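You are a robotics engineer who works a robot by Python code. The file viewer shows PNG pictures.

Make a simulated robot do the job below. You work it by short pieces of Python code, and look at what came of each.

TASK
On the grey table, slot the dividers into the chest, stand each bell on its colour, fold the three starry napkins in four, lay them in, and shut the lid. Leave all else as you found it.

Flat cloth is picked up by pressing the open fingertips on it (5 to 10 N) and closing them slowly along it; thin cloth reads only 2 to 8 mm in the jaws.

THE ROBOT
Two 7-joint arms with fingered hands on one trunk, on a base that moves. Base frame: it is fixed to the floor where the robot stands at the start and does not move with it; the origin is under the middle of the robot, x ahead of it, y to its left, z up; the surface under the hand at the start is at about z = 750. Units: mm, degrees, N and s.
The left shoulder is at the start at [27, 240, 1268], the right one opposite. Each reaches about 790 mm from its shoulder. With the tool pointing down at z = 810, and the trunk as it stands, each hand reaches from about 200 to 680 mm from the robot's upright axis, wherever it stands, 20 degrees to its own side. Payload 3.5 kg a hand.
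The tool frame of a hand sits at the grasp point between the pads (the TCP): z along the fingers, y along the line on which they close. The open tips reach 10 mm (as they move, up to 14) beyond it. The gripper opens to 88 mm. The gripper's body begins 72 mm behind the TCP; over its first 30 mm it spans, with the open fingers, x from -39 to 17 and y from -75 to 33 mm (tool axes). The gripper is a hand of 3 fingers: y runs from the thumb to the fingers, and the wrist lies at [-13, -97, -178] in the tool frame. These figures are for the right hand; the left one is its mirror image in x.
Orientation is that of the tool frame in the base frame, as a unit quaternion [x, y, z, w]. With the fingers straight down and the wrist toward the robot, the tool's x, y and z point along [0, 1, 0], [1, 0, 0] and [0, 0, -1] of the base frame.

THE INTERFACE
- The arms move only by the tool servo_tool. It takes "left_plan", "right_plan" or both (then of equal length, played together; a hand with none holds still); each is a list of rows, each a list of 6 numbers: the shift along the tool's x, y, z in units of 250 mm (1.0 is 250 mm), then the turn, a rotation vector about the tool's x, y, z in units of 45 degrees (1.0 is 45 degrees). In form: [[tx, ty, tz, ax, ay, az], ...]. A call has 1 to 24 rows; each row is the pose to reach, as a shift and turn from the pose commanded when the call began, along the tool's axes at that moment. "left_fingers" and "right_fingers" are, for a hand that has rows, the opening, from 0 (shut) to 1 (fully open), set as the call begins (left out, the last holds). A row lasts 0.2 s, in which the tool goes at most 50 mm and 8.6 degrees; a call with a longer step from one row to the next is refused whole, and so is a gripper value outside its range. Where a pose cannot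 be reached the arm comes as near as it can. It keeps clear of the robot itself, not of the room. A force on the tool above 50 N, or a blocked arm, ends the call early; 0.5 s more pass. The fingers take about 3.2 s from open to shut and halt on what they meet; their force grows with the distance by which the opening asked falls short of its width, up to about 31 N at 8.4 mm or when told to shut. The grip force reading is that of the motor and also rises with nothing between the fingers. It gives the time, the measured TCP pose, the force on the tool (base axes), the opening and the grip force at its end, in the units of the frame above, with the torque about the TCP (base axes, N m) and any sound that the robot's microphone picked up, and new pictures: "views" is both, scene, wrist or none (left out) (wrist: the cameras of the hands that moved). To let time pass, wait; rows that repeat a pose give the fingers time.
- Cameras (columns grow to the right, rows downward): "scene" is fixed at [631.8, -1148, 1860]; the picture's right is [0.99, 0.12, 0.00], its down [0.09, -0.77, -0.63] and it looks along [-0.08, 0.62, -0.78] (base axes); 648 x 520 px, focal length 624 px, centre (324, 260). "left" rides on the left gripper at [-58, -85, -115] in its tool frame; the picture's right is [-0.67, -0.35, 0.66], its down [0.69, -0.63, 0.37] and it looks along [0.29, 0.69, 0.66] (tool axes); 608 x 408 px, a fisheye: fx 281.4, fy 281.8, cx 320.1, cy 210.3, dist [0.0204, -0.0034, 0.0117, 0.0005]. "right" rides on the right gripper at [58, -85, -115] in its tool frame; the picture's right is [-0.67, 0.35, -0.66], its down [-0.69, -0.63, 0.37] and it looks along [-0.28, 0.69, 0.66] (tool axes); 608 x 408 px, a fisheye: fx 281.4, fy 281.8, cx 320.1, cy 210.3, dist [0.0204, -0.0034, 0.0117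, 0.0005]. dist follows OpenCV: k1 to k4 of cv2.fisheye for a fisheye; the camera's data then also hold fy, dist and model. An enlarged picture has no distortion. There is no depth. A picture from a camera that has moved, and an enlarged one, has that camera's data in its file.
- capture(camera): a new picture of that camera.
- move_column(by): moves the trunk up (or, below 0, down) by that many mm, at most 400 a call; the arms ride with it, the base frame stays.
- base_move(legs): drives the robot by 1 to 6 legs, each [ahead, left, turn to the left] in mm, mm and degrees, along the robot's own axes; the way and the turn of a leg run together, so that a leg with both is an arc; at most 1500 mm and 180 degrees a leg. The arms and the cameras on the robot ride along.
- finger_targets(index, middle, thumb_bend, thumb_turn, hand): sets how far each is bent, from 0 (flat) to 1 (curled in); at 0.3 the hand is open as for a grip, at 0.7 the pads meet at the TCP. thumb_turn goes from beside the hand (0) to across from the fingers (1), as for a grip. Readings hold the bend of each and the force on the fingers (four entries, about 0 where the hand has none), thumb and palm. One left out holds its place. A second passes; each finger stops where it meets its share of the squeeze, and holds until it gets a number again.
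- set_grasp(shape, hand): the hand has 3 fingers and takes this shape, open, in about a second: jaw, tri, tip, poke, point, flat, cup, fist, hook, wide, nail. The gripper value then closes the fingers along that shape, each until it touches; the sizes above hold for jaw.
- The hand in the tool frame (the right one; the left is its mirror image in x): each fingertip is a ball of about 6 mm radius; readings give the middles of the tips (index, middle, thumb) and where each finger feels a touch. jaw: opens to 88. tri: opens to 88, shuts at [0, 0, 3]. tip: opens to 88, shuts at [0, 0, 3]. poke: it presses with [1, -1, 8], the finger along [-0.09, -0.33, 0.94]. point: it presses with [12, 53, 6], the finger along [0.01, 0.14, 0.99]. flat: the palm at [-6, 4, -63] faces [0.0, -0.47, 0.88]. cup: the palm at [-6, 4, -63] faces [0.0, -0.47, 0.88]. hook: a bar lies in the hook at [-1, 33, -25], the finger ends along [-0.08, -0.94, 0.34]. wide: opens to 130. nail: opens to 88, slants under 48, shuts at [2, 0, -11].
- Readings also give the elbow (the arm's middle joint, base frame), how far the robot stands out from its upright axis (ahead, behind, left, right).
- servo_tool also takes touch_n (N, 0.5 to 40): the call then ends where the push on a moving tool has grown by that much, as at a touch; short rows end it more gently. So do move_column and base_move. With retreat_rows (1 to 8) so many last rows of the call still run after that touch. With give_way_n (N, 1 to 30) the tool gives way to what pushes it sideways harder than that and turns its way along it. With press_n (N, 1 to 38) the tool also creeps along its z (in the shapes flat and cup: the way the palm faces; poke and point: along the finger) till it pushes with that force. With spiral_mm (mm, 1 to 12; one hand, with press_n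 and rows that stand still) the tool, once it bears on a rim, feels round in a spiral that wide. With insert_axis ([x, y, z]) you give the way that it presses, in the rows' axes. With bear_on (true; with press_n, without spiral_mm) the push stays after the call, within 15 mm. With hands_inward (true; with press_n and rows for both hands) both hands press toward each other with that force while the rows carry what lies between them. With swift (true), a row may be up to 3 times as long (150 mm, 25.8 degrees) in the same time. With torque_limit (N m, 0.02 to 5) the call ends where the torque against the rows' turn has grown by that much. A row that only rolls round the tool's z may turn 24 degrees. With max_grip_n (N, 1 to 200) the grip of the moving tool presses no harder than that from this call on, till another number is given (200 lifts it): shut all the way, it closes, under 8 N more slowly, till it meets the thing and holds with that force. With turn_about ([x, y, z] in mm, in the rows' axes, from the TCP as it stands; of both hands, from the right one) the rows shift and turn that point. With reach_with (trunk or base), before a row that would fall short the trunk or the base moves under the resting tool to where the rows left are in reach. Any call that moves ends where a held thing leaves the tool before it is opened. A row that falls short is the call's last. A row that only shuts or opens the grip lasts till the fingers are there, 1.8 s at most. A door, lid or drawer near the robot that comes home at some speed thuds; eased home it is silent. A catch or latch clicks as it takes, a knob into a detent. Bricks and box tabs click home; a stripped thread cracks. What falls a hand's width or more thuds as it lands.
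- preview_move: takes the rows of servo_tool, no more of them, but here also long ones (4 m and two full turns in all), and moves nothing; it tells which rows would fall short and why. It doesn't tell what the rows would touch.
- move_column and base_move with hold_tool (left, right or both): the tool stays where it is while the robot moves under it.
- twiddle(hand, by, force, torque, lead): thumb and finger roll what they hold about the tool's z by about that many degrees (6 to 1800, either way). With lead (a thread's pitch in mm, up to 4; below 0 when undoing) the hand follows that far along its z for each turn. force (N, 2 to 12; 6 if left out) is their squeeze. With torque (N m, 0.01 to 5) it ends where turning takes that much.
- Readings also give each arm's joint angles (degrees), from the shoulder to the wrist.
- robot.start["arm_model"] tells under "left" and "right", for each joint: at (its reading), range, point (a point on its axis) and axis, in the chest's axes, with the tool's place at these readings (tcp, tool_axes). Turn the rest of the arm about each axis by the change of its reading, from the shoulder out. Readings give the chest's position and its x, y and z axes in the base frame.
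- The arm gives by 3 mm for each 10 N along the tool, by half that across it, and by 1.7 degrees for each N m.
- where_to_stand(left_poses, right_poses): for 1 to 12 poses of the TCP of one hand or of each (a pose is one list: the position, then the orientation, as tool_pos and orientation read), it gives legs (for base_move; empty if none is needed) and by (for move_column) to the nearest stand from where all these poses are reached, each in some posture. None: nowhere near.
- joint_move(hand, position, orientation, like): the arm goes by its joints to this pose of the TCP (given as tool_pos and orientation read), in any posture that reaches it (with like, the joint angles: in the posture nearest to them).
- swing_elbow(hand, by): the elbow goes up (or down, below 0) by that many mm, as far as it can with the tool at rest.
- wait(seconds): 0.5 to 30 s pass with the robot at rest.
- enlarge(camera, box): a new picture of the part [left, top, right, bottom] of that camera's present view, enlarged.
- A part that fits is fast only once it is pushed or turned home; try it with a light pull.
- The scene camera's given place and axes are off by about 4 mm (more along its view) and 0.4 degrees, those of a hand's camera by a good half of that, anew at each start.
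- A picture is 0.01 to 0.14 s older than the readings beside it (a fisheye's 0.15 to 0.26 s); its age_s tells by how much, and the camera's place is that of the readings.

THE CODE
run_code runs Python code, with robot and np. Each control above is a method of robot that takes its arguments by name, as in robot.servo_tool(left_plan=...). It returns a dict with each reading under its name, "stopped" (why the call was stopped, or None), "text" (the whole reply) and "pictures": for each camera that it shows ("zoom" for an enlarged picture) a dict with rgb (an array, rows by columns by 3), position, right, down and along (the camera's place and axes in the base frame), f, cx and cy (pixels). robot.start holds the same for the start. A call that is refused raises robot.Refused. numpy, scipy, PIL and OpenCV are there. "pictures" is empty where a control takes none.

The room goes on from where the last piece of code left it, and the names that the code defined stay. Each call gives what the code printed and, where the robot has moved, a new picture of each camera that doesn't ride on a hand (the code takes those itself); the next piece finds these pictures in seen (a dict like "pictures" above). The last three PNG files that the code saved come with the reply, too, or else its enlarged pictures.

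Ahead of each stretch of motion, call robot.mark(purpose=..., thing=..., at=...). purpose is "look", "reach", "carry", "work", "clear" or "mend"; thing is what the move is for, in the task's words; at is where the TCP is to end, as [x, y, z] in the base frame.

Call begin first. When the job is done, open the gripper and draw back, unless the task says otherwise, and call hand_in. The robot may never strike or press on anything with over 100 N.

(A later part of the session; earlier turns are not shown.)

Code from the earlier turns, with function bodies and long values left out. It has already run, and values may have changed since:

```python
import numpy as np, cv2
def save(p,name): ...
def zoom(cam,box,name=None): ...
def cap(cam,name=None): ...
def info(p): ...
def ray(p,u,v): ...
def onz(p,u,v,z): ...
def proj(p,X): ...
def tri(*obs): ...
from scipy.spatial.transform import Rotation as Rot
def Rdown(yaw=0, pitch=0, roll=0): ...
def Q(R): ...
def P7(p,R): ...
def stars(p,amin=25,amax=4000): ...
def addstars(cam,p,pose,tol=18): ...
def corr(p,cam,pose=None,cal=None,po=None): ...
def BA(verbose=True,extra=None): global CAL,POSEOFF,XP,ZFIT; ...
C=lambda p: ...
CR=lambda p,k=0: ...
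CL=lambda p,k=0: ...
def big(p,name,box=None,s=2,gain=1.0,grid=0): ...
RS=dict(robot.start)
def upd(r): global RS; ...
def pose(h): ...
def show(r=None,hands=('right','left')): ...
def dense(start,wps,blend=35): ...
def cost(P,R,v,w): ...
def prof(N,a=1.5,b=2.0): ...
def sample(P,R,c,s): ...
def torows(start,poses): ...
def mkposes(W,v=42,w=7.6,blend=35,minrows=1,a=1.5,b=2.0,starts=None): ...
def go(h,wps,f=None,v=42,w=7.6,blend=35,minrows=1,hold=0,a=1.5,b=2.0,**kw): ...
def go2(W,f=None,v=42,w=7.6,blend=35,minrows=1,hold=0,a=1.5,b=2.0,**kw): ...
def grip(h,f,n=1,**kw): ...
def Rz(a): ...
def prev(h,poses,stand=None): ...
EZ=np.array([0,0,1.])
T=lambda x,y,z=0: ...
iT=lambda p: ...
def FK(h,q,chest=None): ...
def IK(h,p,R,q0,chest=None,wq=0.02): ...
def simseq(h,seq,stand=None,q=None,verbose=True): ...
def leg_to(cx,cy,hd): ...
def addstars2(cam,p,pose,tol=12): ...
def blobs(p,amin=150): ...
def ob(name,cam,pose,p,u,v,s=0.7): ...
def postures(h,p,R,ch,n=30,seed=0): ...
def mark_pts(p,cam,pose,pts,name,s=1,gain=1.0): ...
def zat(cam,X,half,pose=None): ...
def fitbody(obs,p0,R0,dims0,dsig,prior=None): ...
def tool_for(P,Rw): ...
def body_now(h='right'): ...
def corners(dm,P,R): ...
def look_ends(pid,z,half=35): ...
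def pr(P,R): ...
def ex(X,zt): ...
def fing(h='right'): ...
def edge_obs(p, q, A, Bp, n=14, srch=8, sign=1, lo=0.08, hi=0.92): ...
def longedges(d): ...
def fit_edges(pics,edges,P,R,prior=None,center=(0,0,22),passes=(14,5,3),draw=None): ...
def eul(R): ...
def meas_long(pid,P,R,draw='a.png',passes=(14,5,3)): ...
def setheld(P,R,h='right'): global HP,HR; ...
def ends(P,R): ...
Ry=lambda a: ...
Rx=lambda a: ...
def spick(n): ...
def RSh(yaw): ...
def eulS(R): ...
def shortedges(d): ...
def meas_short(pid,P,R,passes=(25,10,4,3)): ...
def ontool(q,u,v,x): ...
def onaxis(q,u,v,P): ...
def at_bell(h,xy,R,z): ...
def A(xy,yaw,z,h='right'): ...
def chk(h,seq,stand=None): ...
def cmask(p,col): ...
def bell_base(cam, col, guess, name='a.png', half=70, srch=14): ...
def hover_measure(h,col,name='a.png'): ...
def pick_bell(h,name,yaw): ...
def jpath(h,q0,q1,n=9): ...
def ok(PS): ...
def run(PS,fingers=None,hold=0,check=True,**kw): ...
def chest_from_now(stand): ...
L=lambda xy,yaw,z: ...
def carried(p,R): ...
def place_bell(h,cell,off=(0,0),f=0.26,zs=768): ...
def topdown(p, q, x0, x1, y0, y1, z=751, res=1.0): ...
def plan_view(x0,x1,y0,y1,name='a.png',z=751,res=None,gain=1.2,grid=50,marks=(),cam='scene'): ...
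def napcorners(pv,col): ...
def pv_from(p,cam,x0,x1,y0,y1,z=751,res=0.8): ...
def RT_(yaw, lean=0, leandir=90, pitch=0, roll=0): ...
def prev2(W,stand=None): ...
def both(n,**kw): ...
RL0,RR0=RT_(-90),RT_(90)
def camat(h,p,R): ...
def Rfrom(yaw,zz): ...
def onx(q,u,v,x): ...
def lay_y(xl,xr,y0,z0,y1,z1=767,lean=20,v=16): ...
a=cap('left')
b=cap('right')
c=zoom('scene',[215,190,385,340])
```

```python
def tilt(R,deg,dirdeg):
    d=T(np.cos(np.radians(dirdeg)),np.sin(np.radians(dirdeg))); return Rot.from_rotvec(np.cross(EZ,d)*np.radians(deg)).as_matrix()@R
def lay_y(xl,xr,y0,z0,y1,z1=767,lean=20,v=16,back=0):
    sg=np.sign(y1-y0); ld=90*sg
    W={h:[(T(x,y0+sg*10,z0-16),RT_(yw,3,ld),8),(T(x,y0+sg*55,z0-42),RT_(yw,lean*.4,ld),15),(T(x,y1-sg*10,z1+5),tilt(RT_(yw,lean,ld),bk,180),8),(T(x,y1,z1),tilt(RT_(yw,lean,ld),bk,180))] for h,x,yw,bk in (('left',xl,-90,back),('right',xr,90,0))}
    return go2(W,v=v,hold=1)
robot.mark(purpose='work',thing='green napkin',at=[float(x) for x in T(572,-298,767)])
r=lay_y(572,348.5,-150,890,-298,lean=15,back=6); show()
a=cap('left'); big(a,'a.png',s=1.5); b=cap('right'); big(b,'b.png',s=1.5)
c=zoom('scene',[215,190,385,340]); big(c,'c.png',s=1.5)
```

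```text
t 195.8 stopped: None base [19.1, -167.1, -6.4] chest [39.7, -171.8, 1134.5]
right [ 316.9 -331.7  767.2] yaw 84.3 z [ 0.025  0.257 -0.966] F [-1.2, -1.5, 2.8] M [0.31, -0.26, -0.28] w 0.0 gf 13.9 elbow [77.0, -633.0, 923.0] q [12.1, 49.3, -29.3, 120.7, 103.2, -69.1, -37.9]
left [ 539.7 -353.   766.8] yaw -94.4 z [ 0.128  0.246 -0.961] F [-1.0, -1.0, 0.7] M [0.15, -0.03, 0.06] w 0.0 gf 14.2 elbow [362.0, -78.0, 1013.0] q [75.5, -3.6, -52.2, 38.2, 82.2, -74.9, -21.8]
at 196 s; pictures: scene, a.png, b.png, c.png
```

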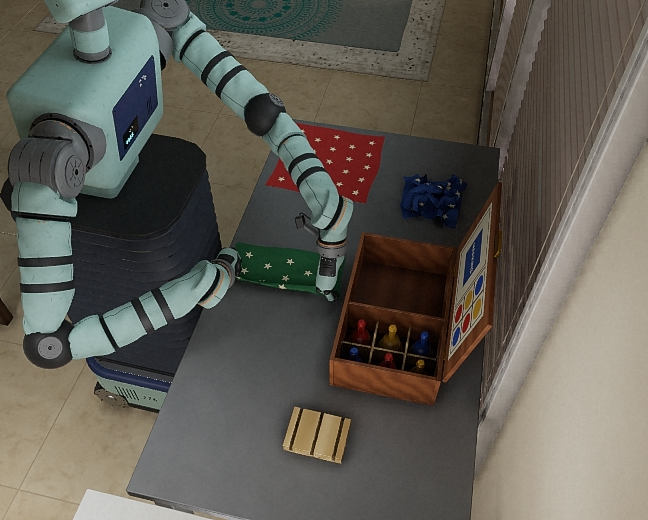

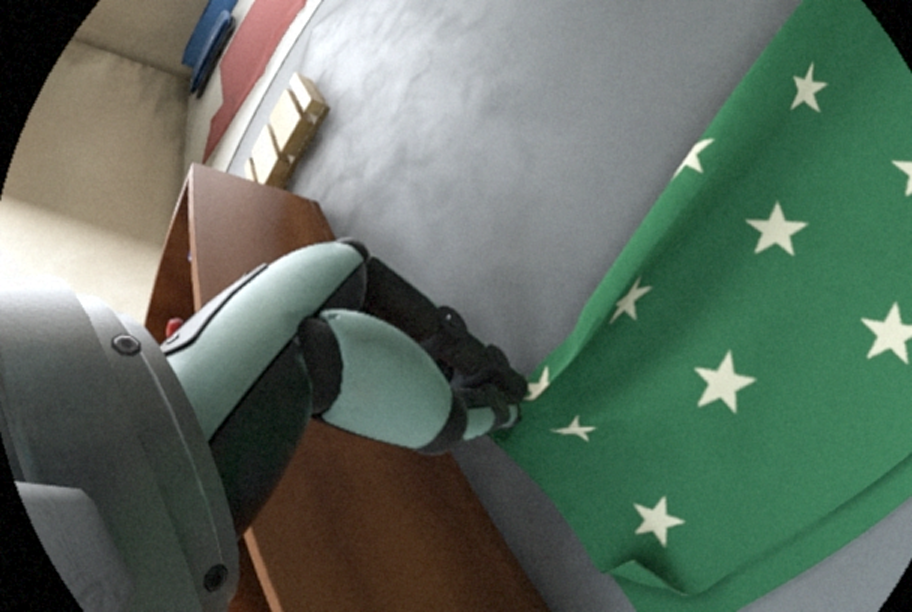

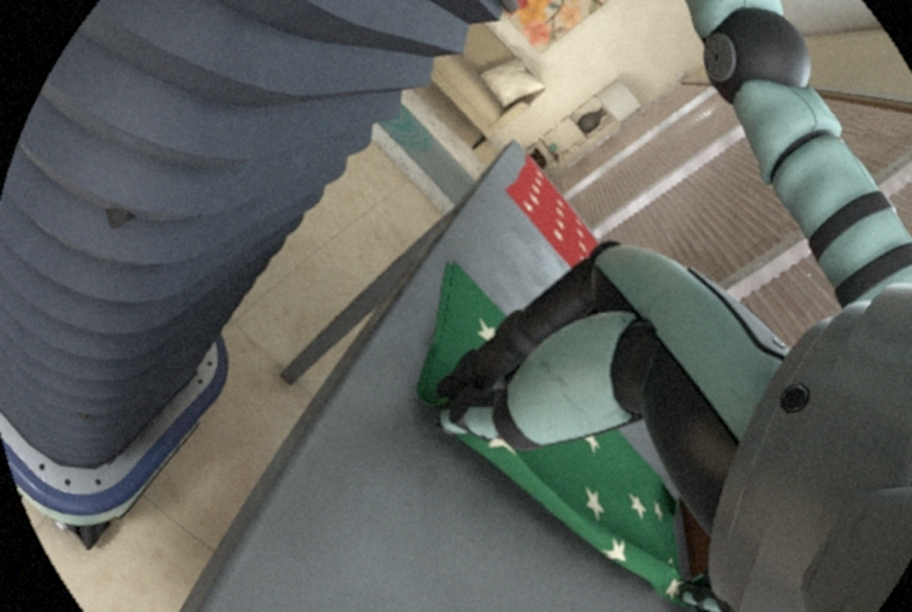

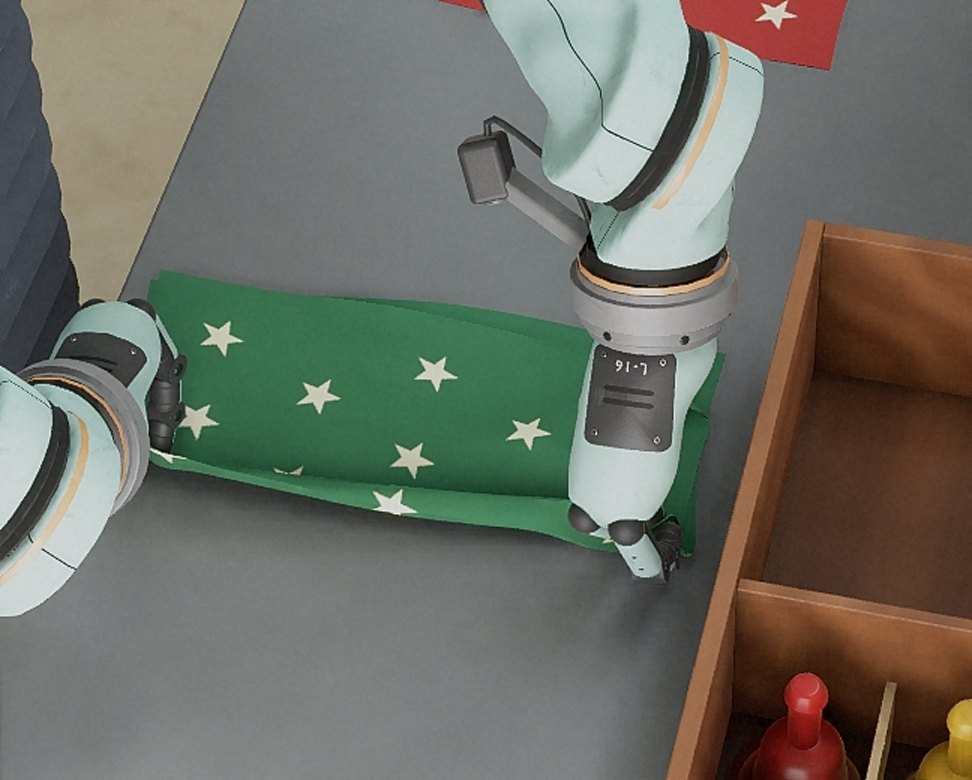

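```python
pl_,Rl_=pose('left'); pr_,Rr_=pose('right')
robot.mark(purpose='clear',thing='green napkin',at=[float(x) for x in T(560,-320,800)])
r=run({'left':[(pl_+T(-i*.5,-i,i*.8),Rl_) for i in (1,2,3,4)],'right':[(pr_+T(0,-i,i*.8),Rr_) for i in (1,2,3,4)]},{'left':0.36,'right':0.36})
def R2(h,toe=10,roll=12,fwd=0):
    s=1 if h=='right' else -1
    return tilt(RT_(s*toe,roll,-90*s),fwd,180)
robot.mark(purpose='reach',thing='green napkin',at=[float(x) for x in T(461,-205,760)])
r=go2({'left':[(pl_+T(-10,-24,10),tilt(Rl_,3,180),12),(pl_+T(-25,-20,55),RT_(-80),30),(T(470,-170,850),R2('left'))],'right':[(pr_+T(0,-26,10),Rr_,12),(pr_+T(15,-35,55),RT_(80),30),(T(430,-350,850),R2('right'))]},f={'left':0.45,'right':0.45},v=30,hold=2); show()
pv=plan_view(310,640,-360,-120,name='c.png')
a=cap('left'); big(a,'a.png',s=1.5); b=cap('right'); big(b,'b.png',s=1.5)
```

```text
t 202.2 stopped: None base [19.1, -167.1, -6.4] chest [39.8, -171.0, 1133.9]
right [ 393.2 -391.2  849.4] yaw 3.9 z [ 0.02   0.212 -0.977] F [-1.8, -1.0, -0.4] M [0.18, -0.23, -0.1] w 38.8 gf 0.1 elbow [96.0, -637.0, 929.0] q [15.8, 49.5, -20.8, 138.3, 60.3, -90.6, 74.3]
left [ 449.7 -216.9  850.3] yaw -15.6 z [-0.022 -0.209 -0.978] F [0.1, 0.6, -0.7] M [-0.09, -0.26, 0.08] w 37.6 gf 0.1 elbow [342.0, 135.0, 942.0] q [50.2, 30.9, -54.8, 122.2, 53.3, -105.2, 107.1]
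at 202 s; pictures: scene, c.png, a.png, b.png
```

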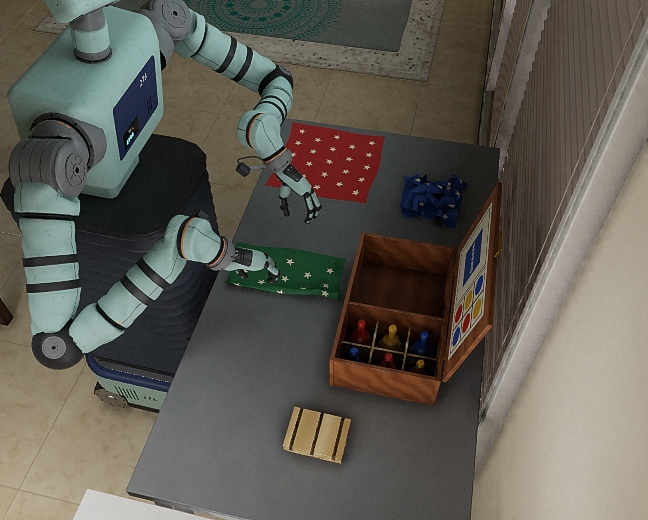

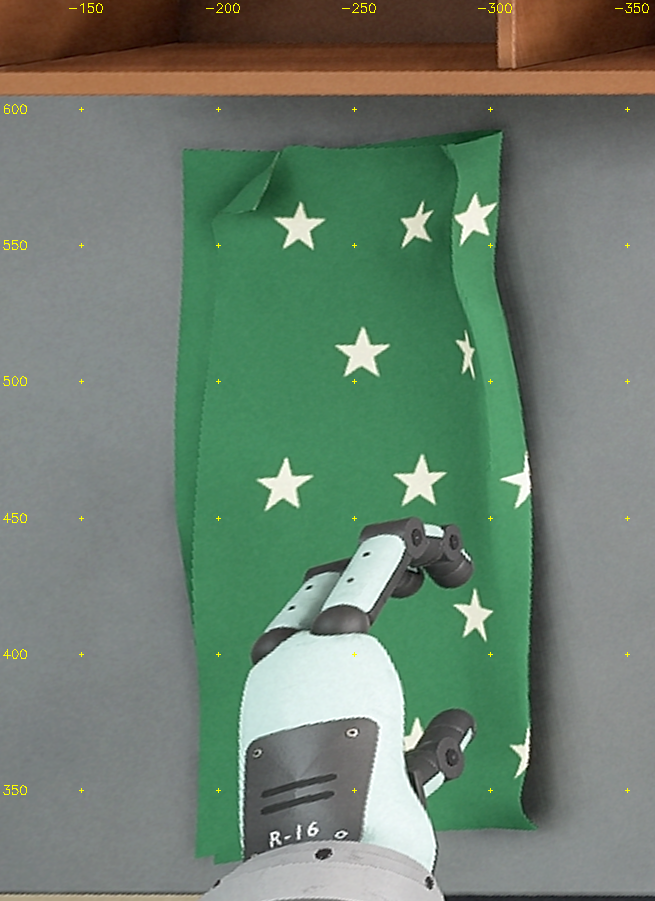

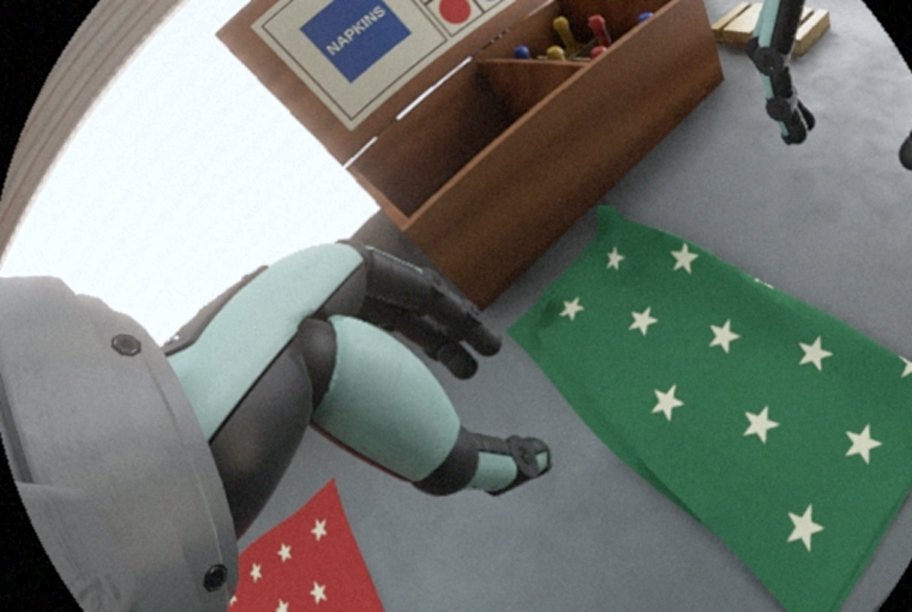

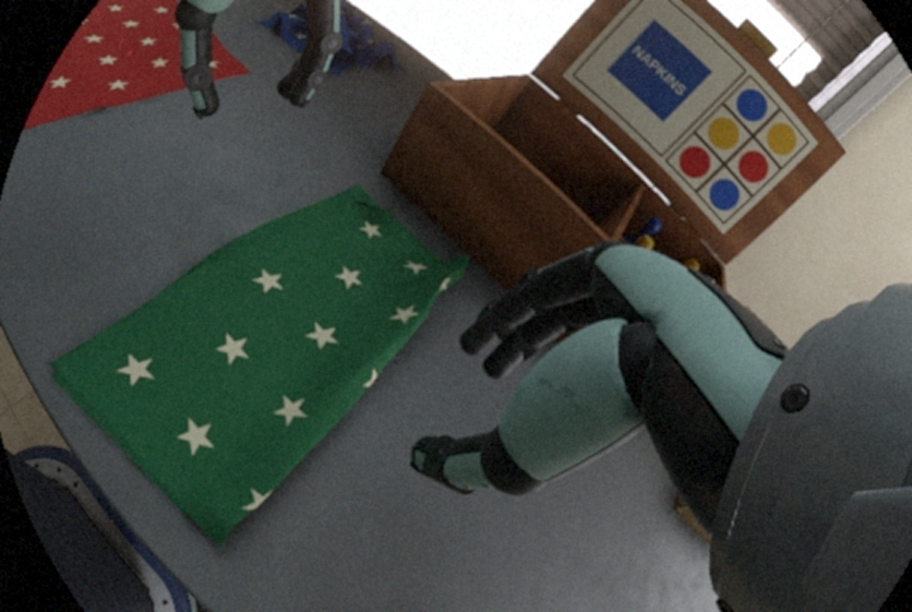

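```python
pL,pR=T(457,-208),T(461,-299)
RL2,RR2=R2('left'),R2('right')
r=go2({'left':[(pL+T(0,4,795),RL2,20),(pL+[0,0,768],RL2)],'right':[(pR+T(-2,-6,797),RR2,20),(pR+[0,0,769],RR2)]},f={'left':0.5,'right':0.5},v=25,b=3); show()
robot.mark(purpose='work',thing='green napkin',at=[float(pL[0]),float(pL[1]),761])
r=both(5,press_n=7); show(); fing('left'); fing('right')
r=both(10,press_n=7,left_fingers=0,right_fingers=0,max_grip_n=14); show(); fing('left'); fing('right')
a=zoom('left',[200,130,440,370]); big(a,'a.png',s=1.2); b=zoom('right',[200,130,440,370]); big(b,'b.png',s=1.2)
c=zoom('scene',[215,190,385,340]); big(c,'c.png',s=1.5)
```

```text
t 204.1 stopped: None base [19.2, -167.1, -6.4] chest [39.8, -170.9, 1134.2]
right [ 428.4 -343.6  768.8] yaw 4.0 z [ 0.018  0.203 -0.979] F [-0.7, -0.7, 0.6] M [0.33, -0.07, -0.08] w 42.4 gf 0.1 elbow [114.0, -583.0, 886.0] q [18.5, 37.0, -32.7, 122.8, 42.6, -81.6, 68.4]
left [ 434.4 -252.9  767.6] yaw -15.2 z [-0.019 -0.205 -0.979] F [-0.2, -0.6, -0.2] M [-0.01, -0.29, 0.02] w 42.4 gf 0.1 elbow [319.0, 107.0, 912.0] q [46.3, 23.9, -64.3, 110.2, 36.8, -93.4, 106.2]
t 205.3 stopped: None base [19.2, -167.1, -6.4] chest [38.2, -170.4, 1134.4]
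right [ 427.8 -341.8  761.4] yaw 4.0 z [ 0.019  0.202 -0.979] F [-3.0, -2.8, 6.9] M [0.4, -0.21, 0.05] w 43.2 gf 0.0 elbow [112.0, -581.0, 884.0] q [18.1, 36.4, -33.3, 121.6, 41.0, -79.9, 67.7]
left [ 433.7 -254.1  761.7] yaw -15.2 z [-0.019 -0.205 -0.979] F [0.7, 0.2, 8.7] M [0.11, 0.06, 0.06] w 43.2 gf 0.0 elbow [318.0, 105.0, 910.0] q [46.0, 23.6, -64.8, 109.0, 35.7, -92.1, 105.8]
205.3 [[-5.2, 26.6, 3.2], [8.8, 28.5, 3.5], [-0.3, -28.3, 2.0]] [0.1, 0.0, 0.1, 0.0, 0.1, 0.0] [[-2.0, 6.9, 1.7], [6.0, 5.7, 3.7], [1.0, -3.8, 3.2]] 0.0
205.3 [[4.9, 28.0, 3.3], [-9.8, 26.8, 2.3], [-1.3, -28.5, 2.1]] [0.0, 0.0, 0.1, 0.0, 0.0, 0.0] [[2.7, 6.8, 2.5], [-7.2, 5.3, 2.4], [-2.0, -4.0, 3.1]] 0.0
t 209.7 stopped: None base [19.2, -167.1, -6.4] chest [38.3, -170.1, 1134.3]
right [ 427.7 -340.4  761.4] yaw 4.1 z [ 0.022  0.205 -0.979] F [0.0, 2.8, 7.9] M [0.08, 0.01, -0.17] w 0.0 gf 15.1 elbow [112.0, -580.0, 883.0] q [18.1, 36.3, -33.4, 121.6, 41.0, -79.9, 67.7]
left [ 433.9 -254.3  761.6] yaw -15.1 z [-0.018 -0.209 -0.978] F [0.9, -3.2, 7.5] M [0.05, -0.02, 0.02] w 0.0 gf 13.7 elbow [318.0, 105.0, 910.0] q [45.9, 23.5, -64.7, 109.0, 35.5, -91.9, 105.7]
209.7 [[-3.7, 3.3, 4.4], [9.6, 4.8, 1.8], [-1.6, -9.9, 3.0]] [0.0, 0.0, 0.1, 0.0, 0.0, 0.0] [[-2.0, 6.9, 1.7], [6.0, 5.7, 3.7], [1.0, -3.8, 3.2]] 13.7
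209.7 [[6.6, 2.3, 2.9], [-8.7, 5.7, 2.5], [0.5, -9.1, 3.0]] [0.0, 0.1, 0.0, 0.1, 0.0, 0.1] [[2.7, 6.8, 2.5], [-7.2, 5.3, 2.4], [-2.0, -4.0, 3.1]] 15.1
at 210 s; pictures: scene, a.png, b.png, c.png
```

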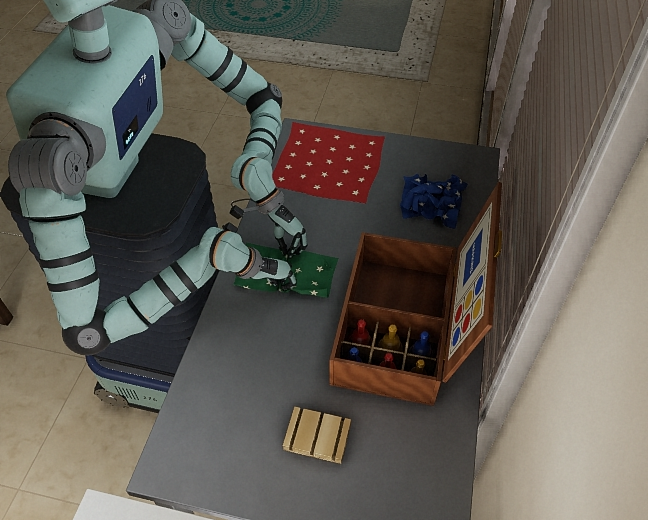

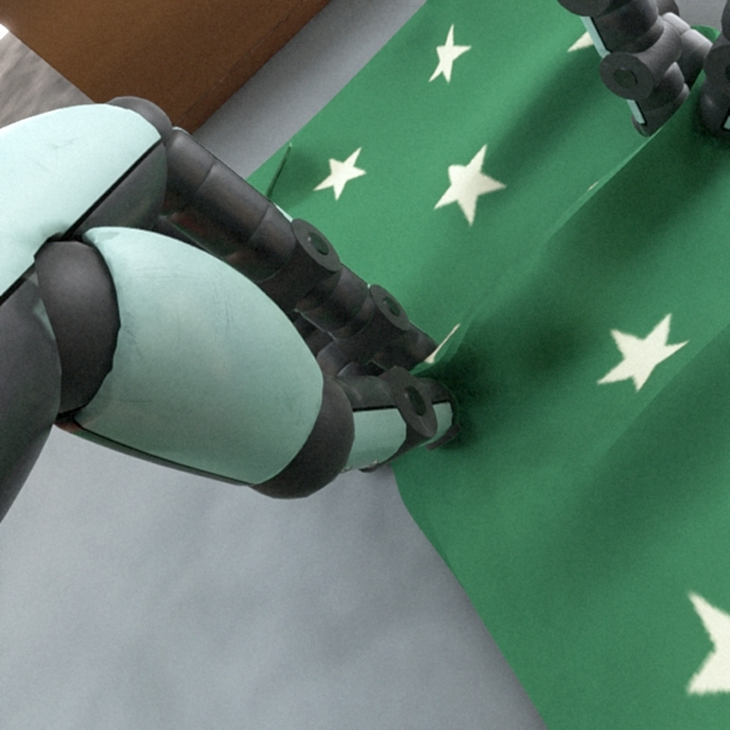

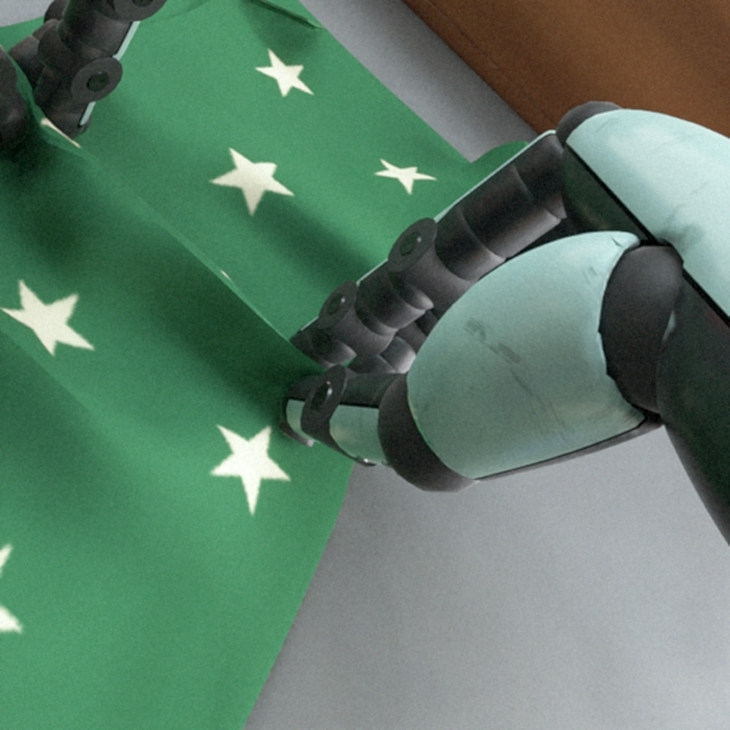

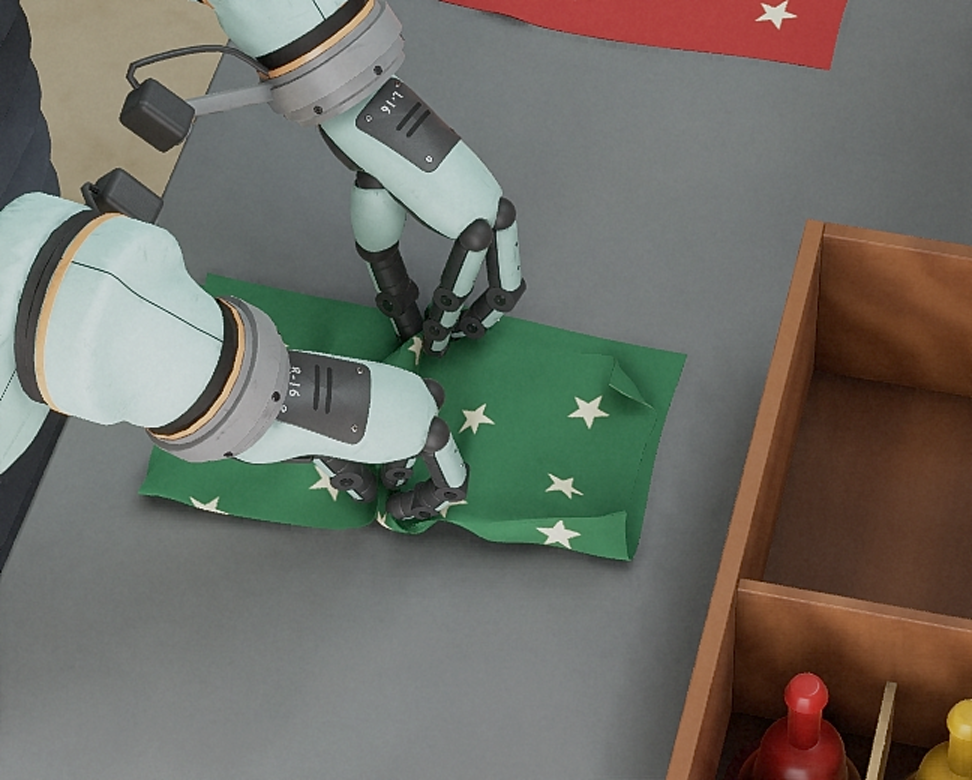

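```python
robot.mark(purpose='work',thing='green napkin',at=[float(x) for x in T(590,-208,893)])
r=go2({'left':[(T(462,-208,812),RL2)],'right':[(T(464,-300,812),RR2)]},v=20,b=1); show(); fing('left'); fing('right')
a=zoom('left',[200,130,500,408]); big(a,'a.png',s=1.2); b=zoom('right',[140,130,440,408]); big(b,'b.png',s=1.2)
c=zoom('scene',[215,190,385,340]); big(c,'c.png',s=1.5)
```

```text
t 210.9 stopped: None base [19.1, -167.1, -6.4] chest [39.9, -171.0, 1134.1]
right [ 431.9 -345.2  809.3] yaw 4.0 z [ 0.019  0.205 -0.979] F [-1.7, 3.8, -0.1] M [0.22, -0.25, -0.28] w 0.0 gf 14.3 elbow [131.0, -588.0, 894.0] q [21.7, 37.9, -29.8, 127.3, 50.0, -90.2, 72.4]
left [ 439.  -255.   808.8] yaw -15.6 z [-0.024 -0.205 -0.978] F [-0.7, -4.7, -0.8] M [-0.03, -0.1, 0.04] w 0.0 gf 14.2 elbow [328.0, 101.0, 918.0] q [48.1, 23.2, -59.4, 114.1, 44.0, -101.1, 105.9]
210.9 [[-5.4, 3.9, 4.6], [8.2, 4.4, 2.2], [-2.0, -8.9, 3.4]] [0.0, 0.0, 0.1, 0.1, 0.0, 0.0] [[-2.0, 6.9, 1.7], [6.0, 5.7, 3.7], [1.0, -3.8, 3.2]] 14.2
210.9 [[5.1, 2.5, 2.7], [-9.4, 6.3, 3.0], [0.5, -9.1, 3.0]] [0.0, 0.0, 0.1, 0.0, 0.0, 0.1] [[2.7, 6.8, 2.5], [-7.2, 5.3, 2.4], [-2.0, -4.0, 3.1]] 14.3
at 211 s; pictures: scene, a.png, b.png, c.png
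```

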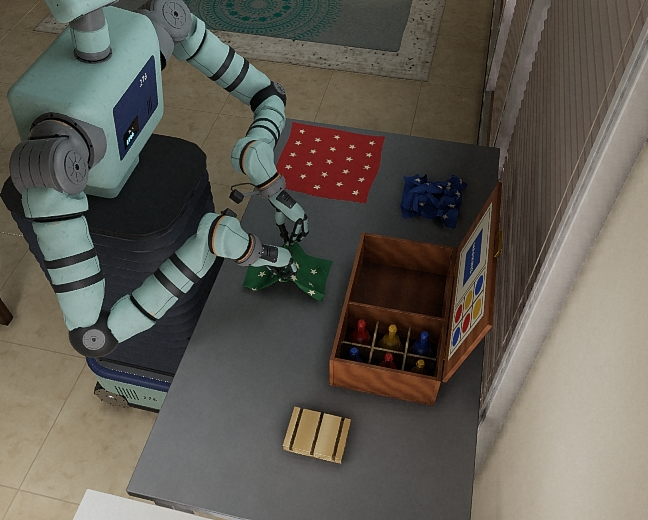

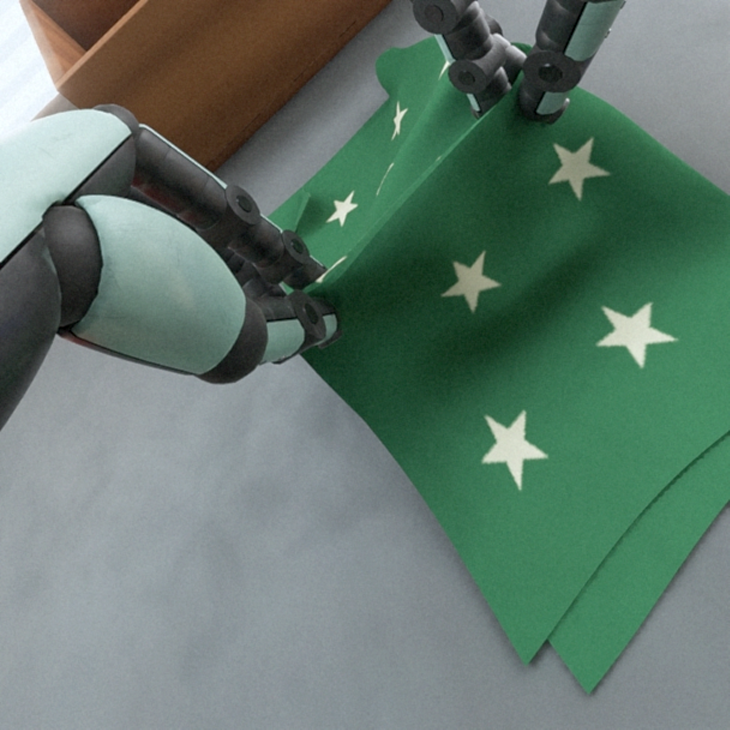

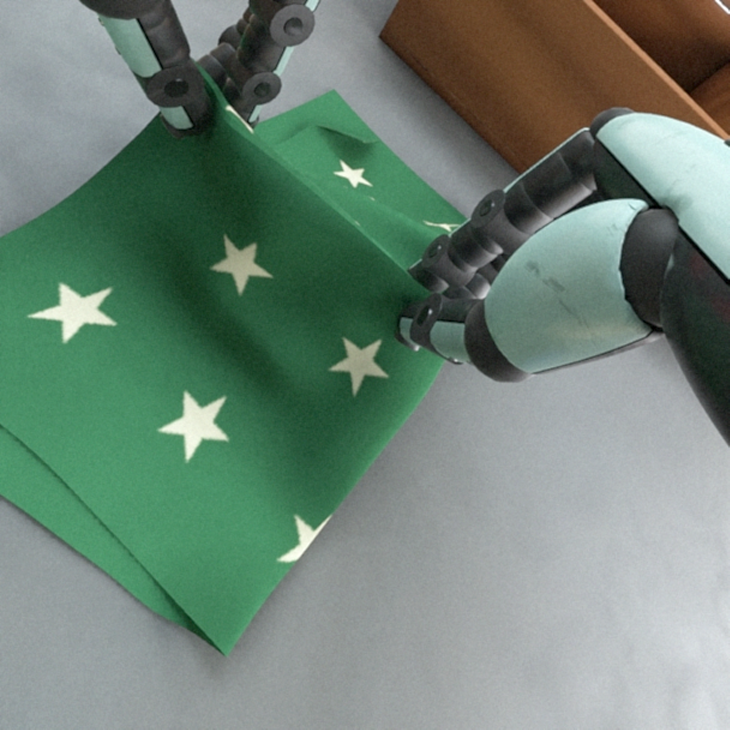

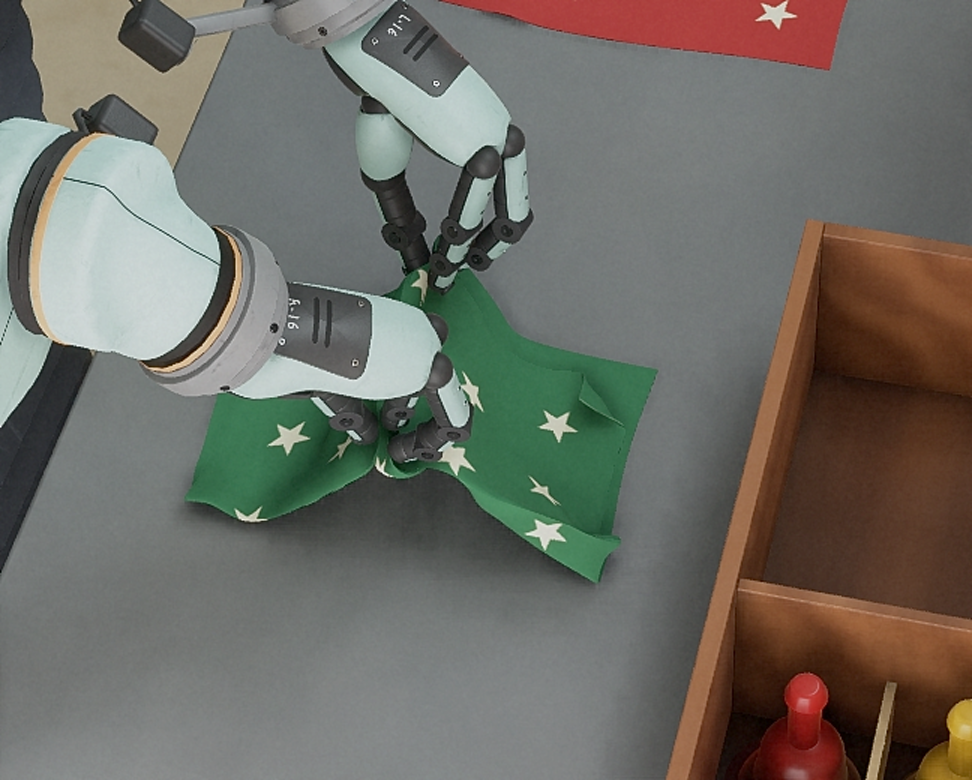

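```python
r=go2({'left':[(T(480,-208.5,870),RL2,30),(T(565,-208.5,897),RL2)],'right':[(T(481,-298,870),RR2,30),(T(565,-298,897),RR2)]},v=24,hold=3,a=0.7); show()
a=cap('left'); big(a,'a.png',s=1.5); b=cap('right'); big(b,'b.png',s=1.5)
c=zoom('scene',[260,190,400,320]); big(c,'c.png',s=1.5)
```

```text
t 213.2 stopped: None base [19.1, -167.1, -6.4] chest [40.9, -171.0, 1134.0]
right [ 533.3 -353.4  896.5] yaw 4.1 z [ 0.017  0.209 -0.978] F [-3.0, 2.7, -1.6] M [0.15, -0.49, -0.21] w 0.0 gf 14.0 elbow [234.0, -577.0, 943.0] q [43.0, 37.0, -24.8, 112.8, 67.7, -98.6, 72.3]
left [ 541.  -264.1  896.8] yaw -15.7 z [-0.017 -0.205 -0.979] F [-1.4, -3.1, -0.3] M [-0.16, -0.15, 0.1] w 0.0 gf 14.2 elbow [380.0, 75.0, 979.0] q [62.0, 22.9, -47.5, 101.2, 58.8, -99.9, 95.0]
at 214 s; pictures: scene, a.png, b.png, c.png
```

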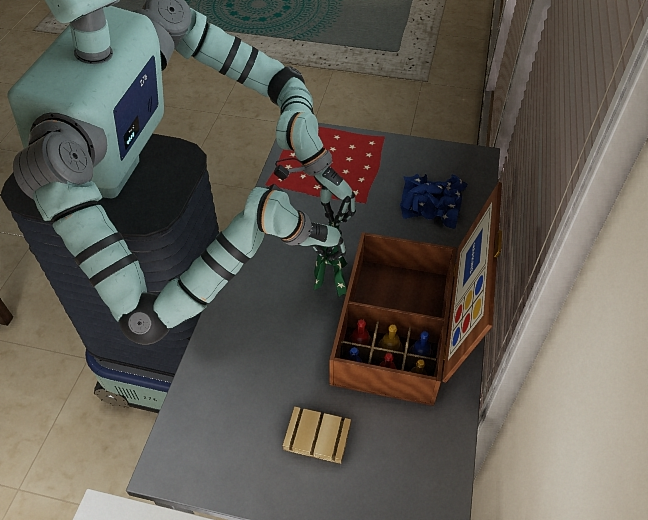

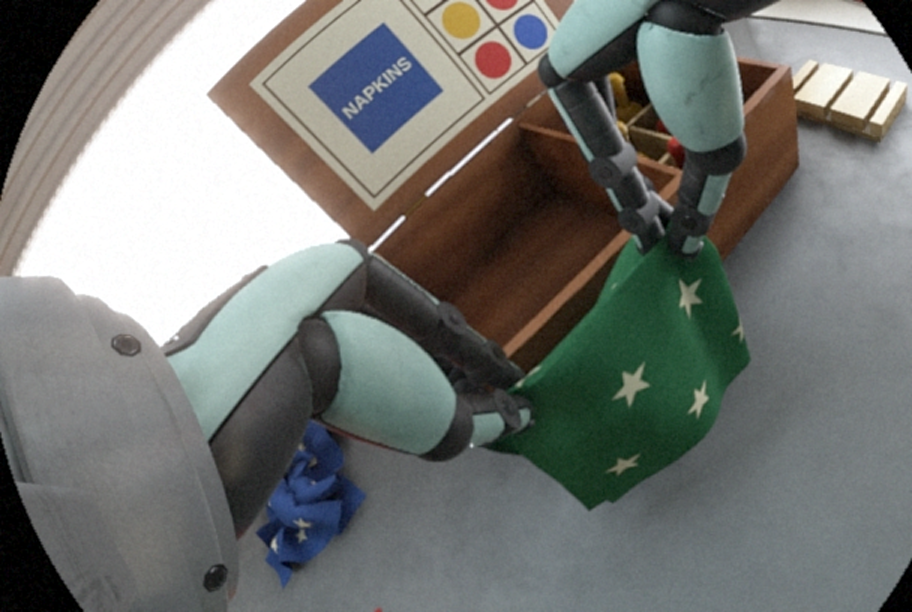

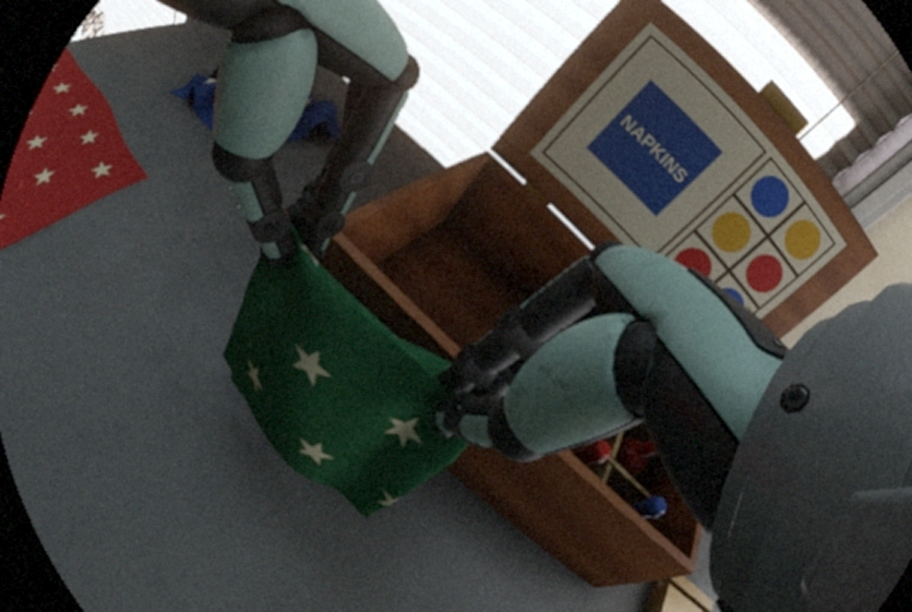

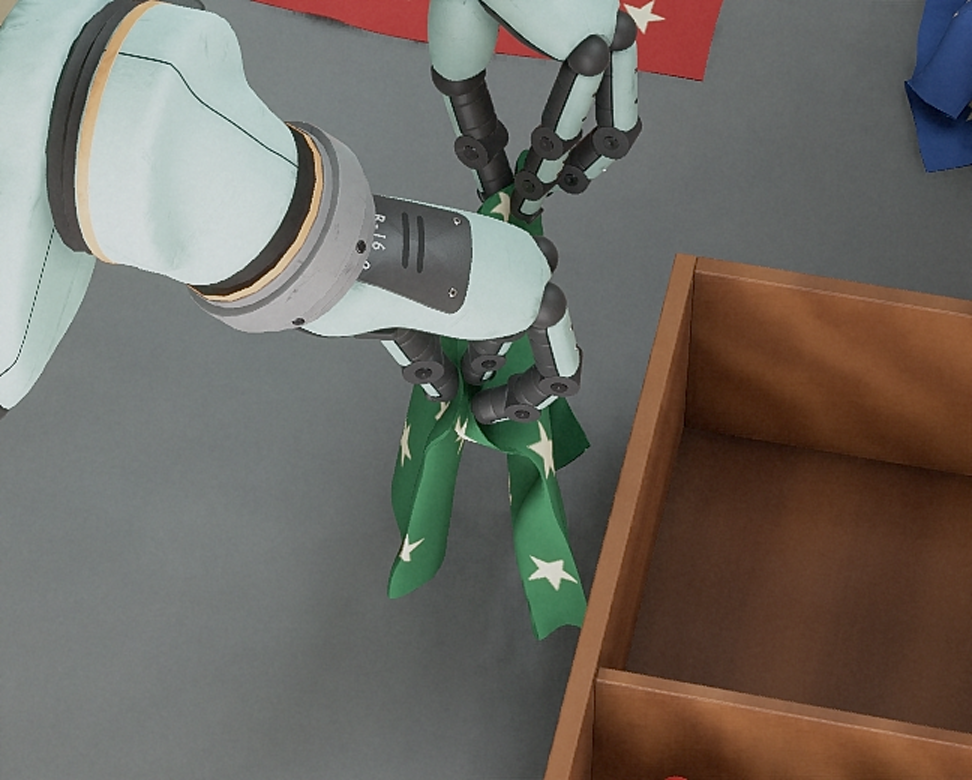

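```python
def lay_x(yl,yr,x0,z0,x1,z1=769,lean=18,v=16,toe=10,roll=12):
    sg=np.sign(x1-x0)
    W={h:[(T(x0+sg*10,y,z0-17),R2(h,toe,roll,-sg*3),8),(T(x0+sg*55,y,z0-45),R2(h,toe,roll,-sg*lean*.4),15),(T(x1-sg*10,y,z1+5),R2(h,toe,roll,-sg*lean),8),(T(x1,y,z1),R2(h,toe,roll,-sg*lean))] for h,y in (('left',yl),('right',yr))}
    return go2(W,v=v,hold=1)
robot.mark(purpose='work',thing='green napkin',at=[float(x) for x in T(420,-208,769)])
r=lay_x(-209,-297.5,565,897,420); show()
a=cap('left'); big(a,'a.png',s=1.5); b=cap('right'); big(b,'b.png',s=1.5)
c=zoom('scene',[240,210,360,320]); big(c,'c.png',s=1.5)
```

```text
t 216.8 stopped: None base [19.2, -167.1, -6.4] chest [39.1, -170.8, 1133.6]
right [ 388.  -338.3  769.3] yaw 4.7 z [ 0.324  0.176 -0.929] F [-0.9, 1.2, -2.3] M [0.32, -0.36, -0.15] w 0.0 gf 14.4 elbow [24.0, -577.0, 876.0] q [1.9, 36.6, -36.1, 130.8, 7.1, -60.7, 65.7]
left [ 396.6 -249.8  768.9] yaw -16.1 z [ 0.282 -0.236 -0.93 ] F [-0.4, -2.2, 1.4] M [0.27, -0.01, 0.31] w 0.0 gf 14.3 elbow [282.0, 116.0, 884.0] q [38.8, 23.4, -74.6, 116.8, 8.3, -96.5, 112.5]
at 217 s; pictures: scene, a.png, b.png, c.png
```

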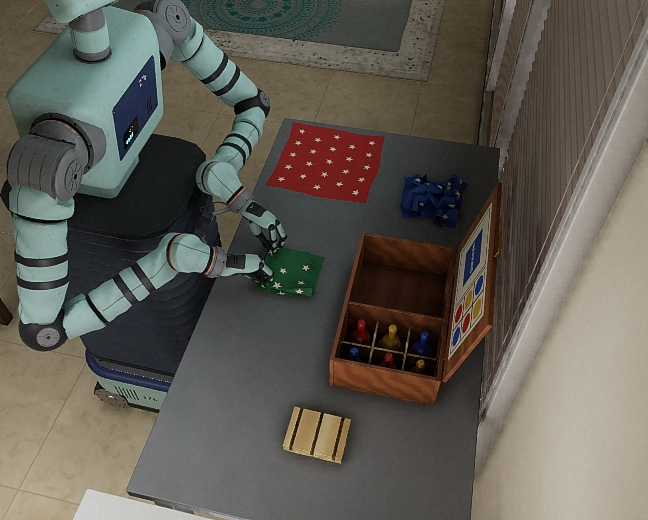

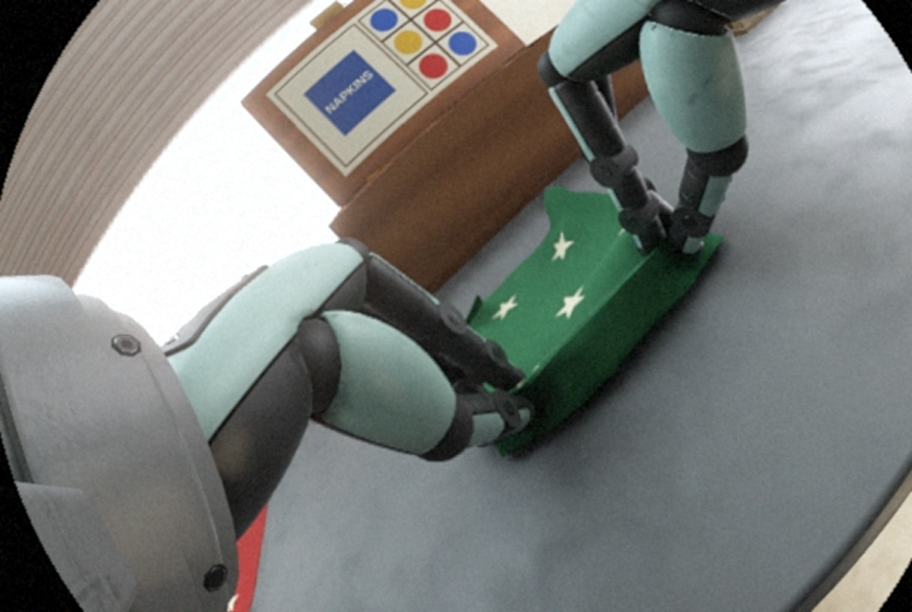

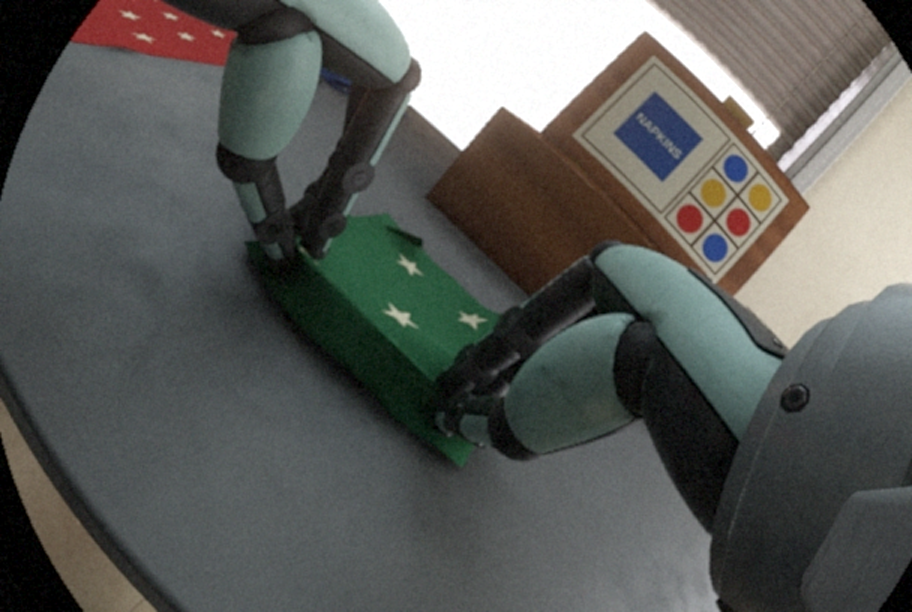

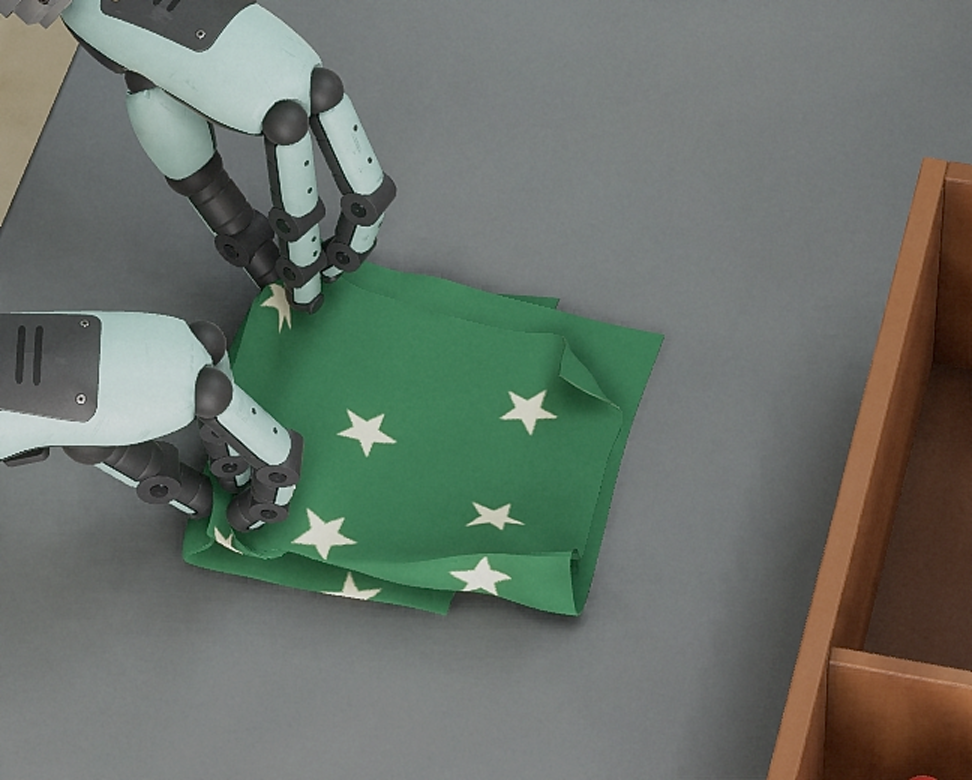

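```python
show()
big(cap('left'),'a.png',s=2)
big(cap('right'),'b.png',s=2)
big(zoom('scene',[240,210,360,320]),'c.png',s=1.5)
```

```text
t 216.8 stopped: None base [19.2, -167.1, -6.4] chest [39.1, -170.8, 1133.6]
right [ 388.  -338.3  769.3] yaw 4.7 z [ 0.324  0.176 -0.929] F [-0.9, 1.2, -2.3] M [0.32, -0.36, -0.15] w 0.0 gf 14.4 elbow [24.0, -577.0, 876.0] q [1.9, 36.6, -36.1, 130.8, 7.1, -60.7, 65.7]
left [ 396.6 -249.8  768.9] yaw -16.1 z [ 0.282 -0.236 -0.93 ] F [-0.4, -2.2, 1.4] M [0.27, -0.01, 0.31] w 0.0 gf 14.3 elbow [282.0, 116.0, 884.0] q [38.8, 23.4, -74.6, 116.8, 8.3, -96.5, 112.5]
at 217 s; pictures: a.png, b.png, c.png
```

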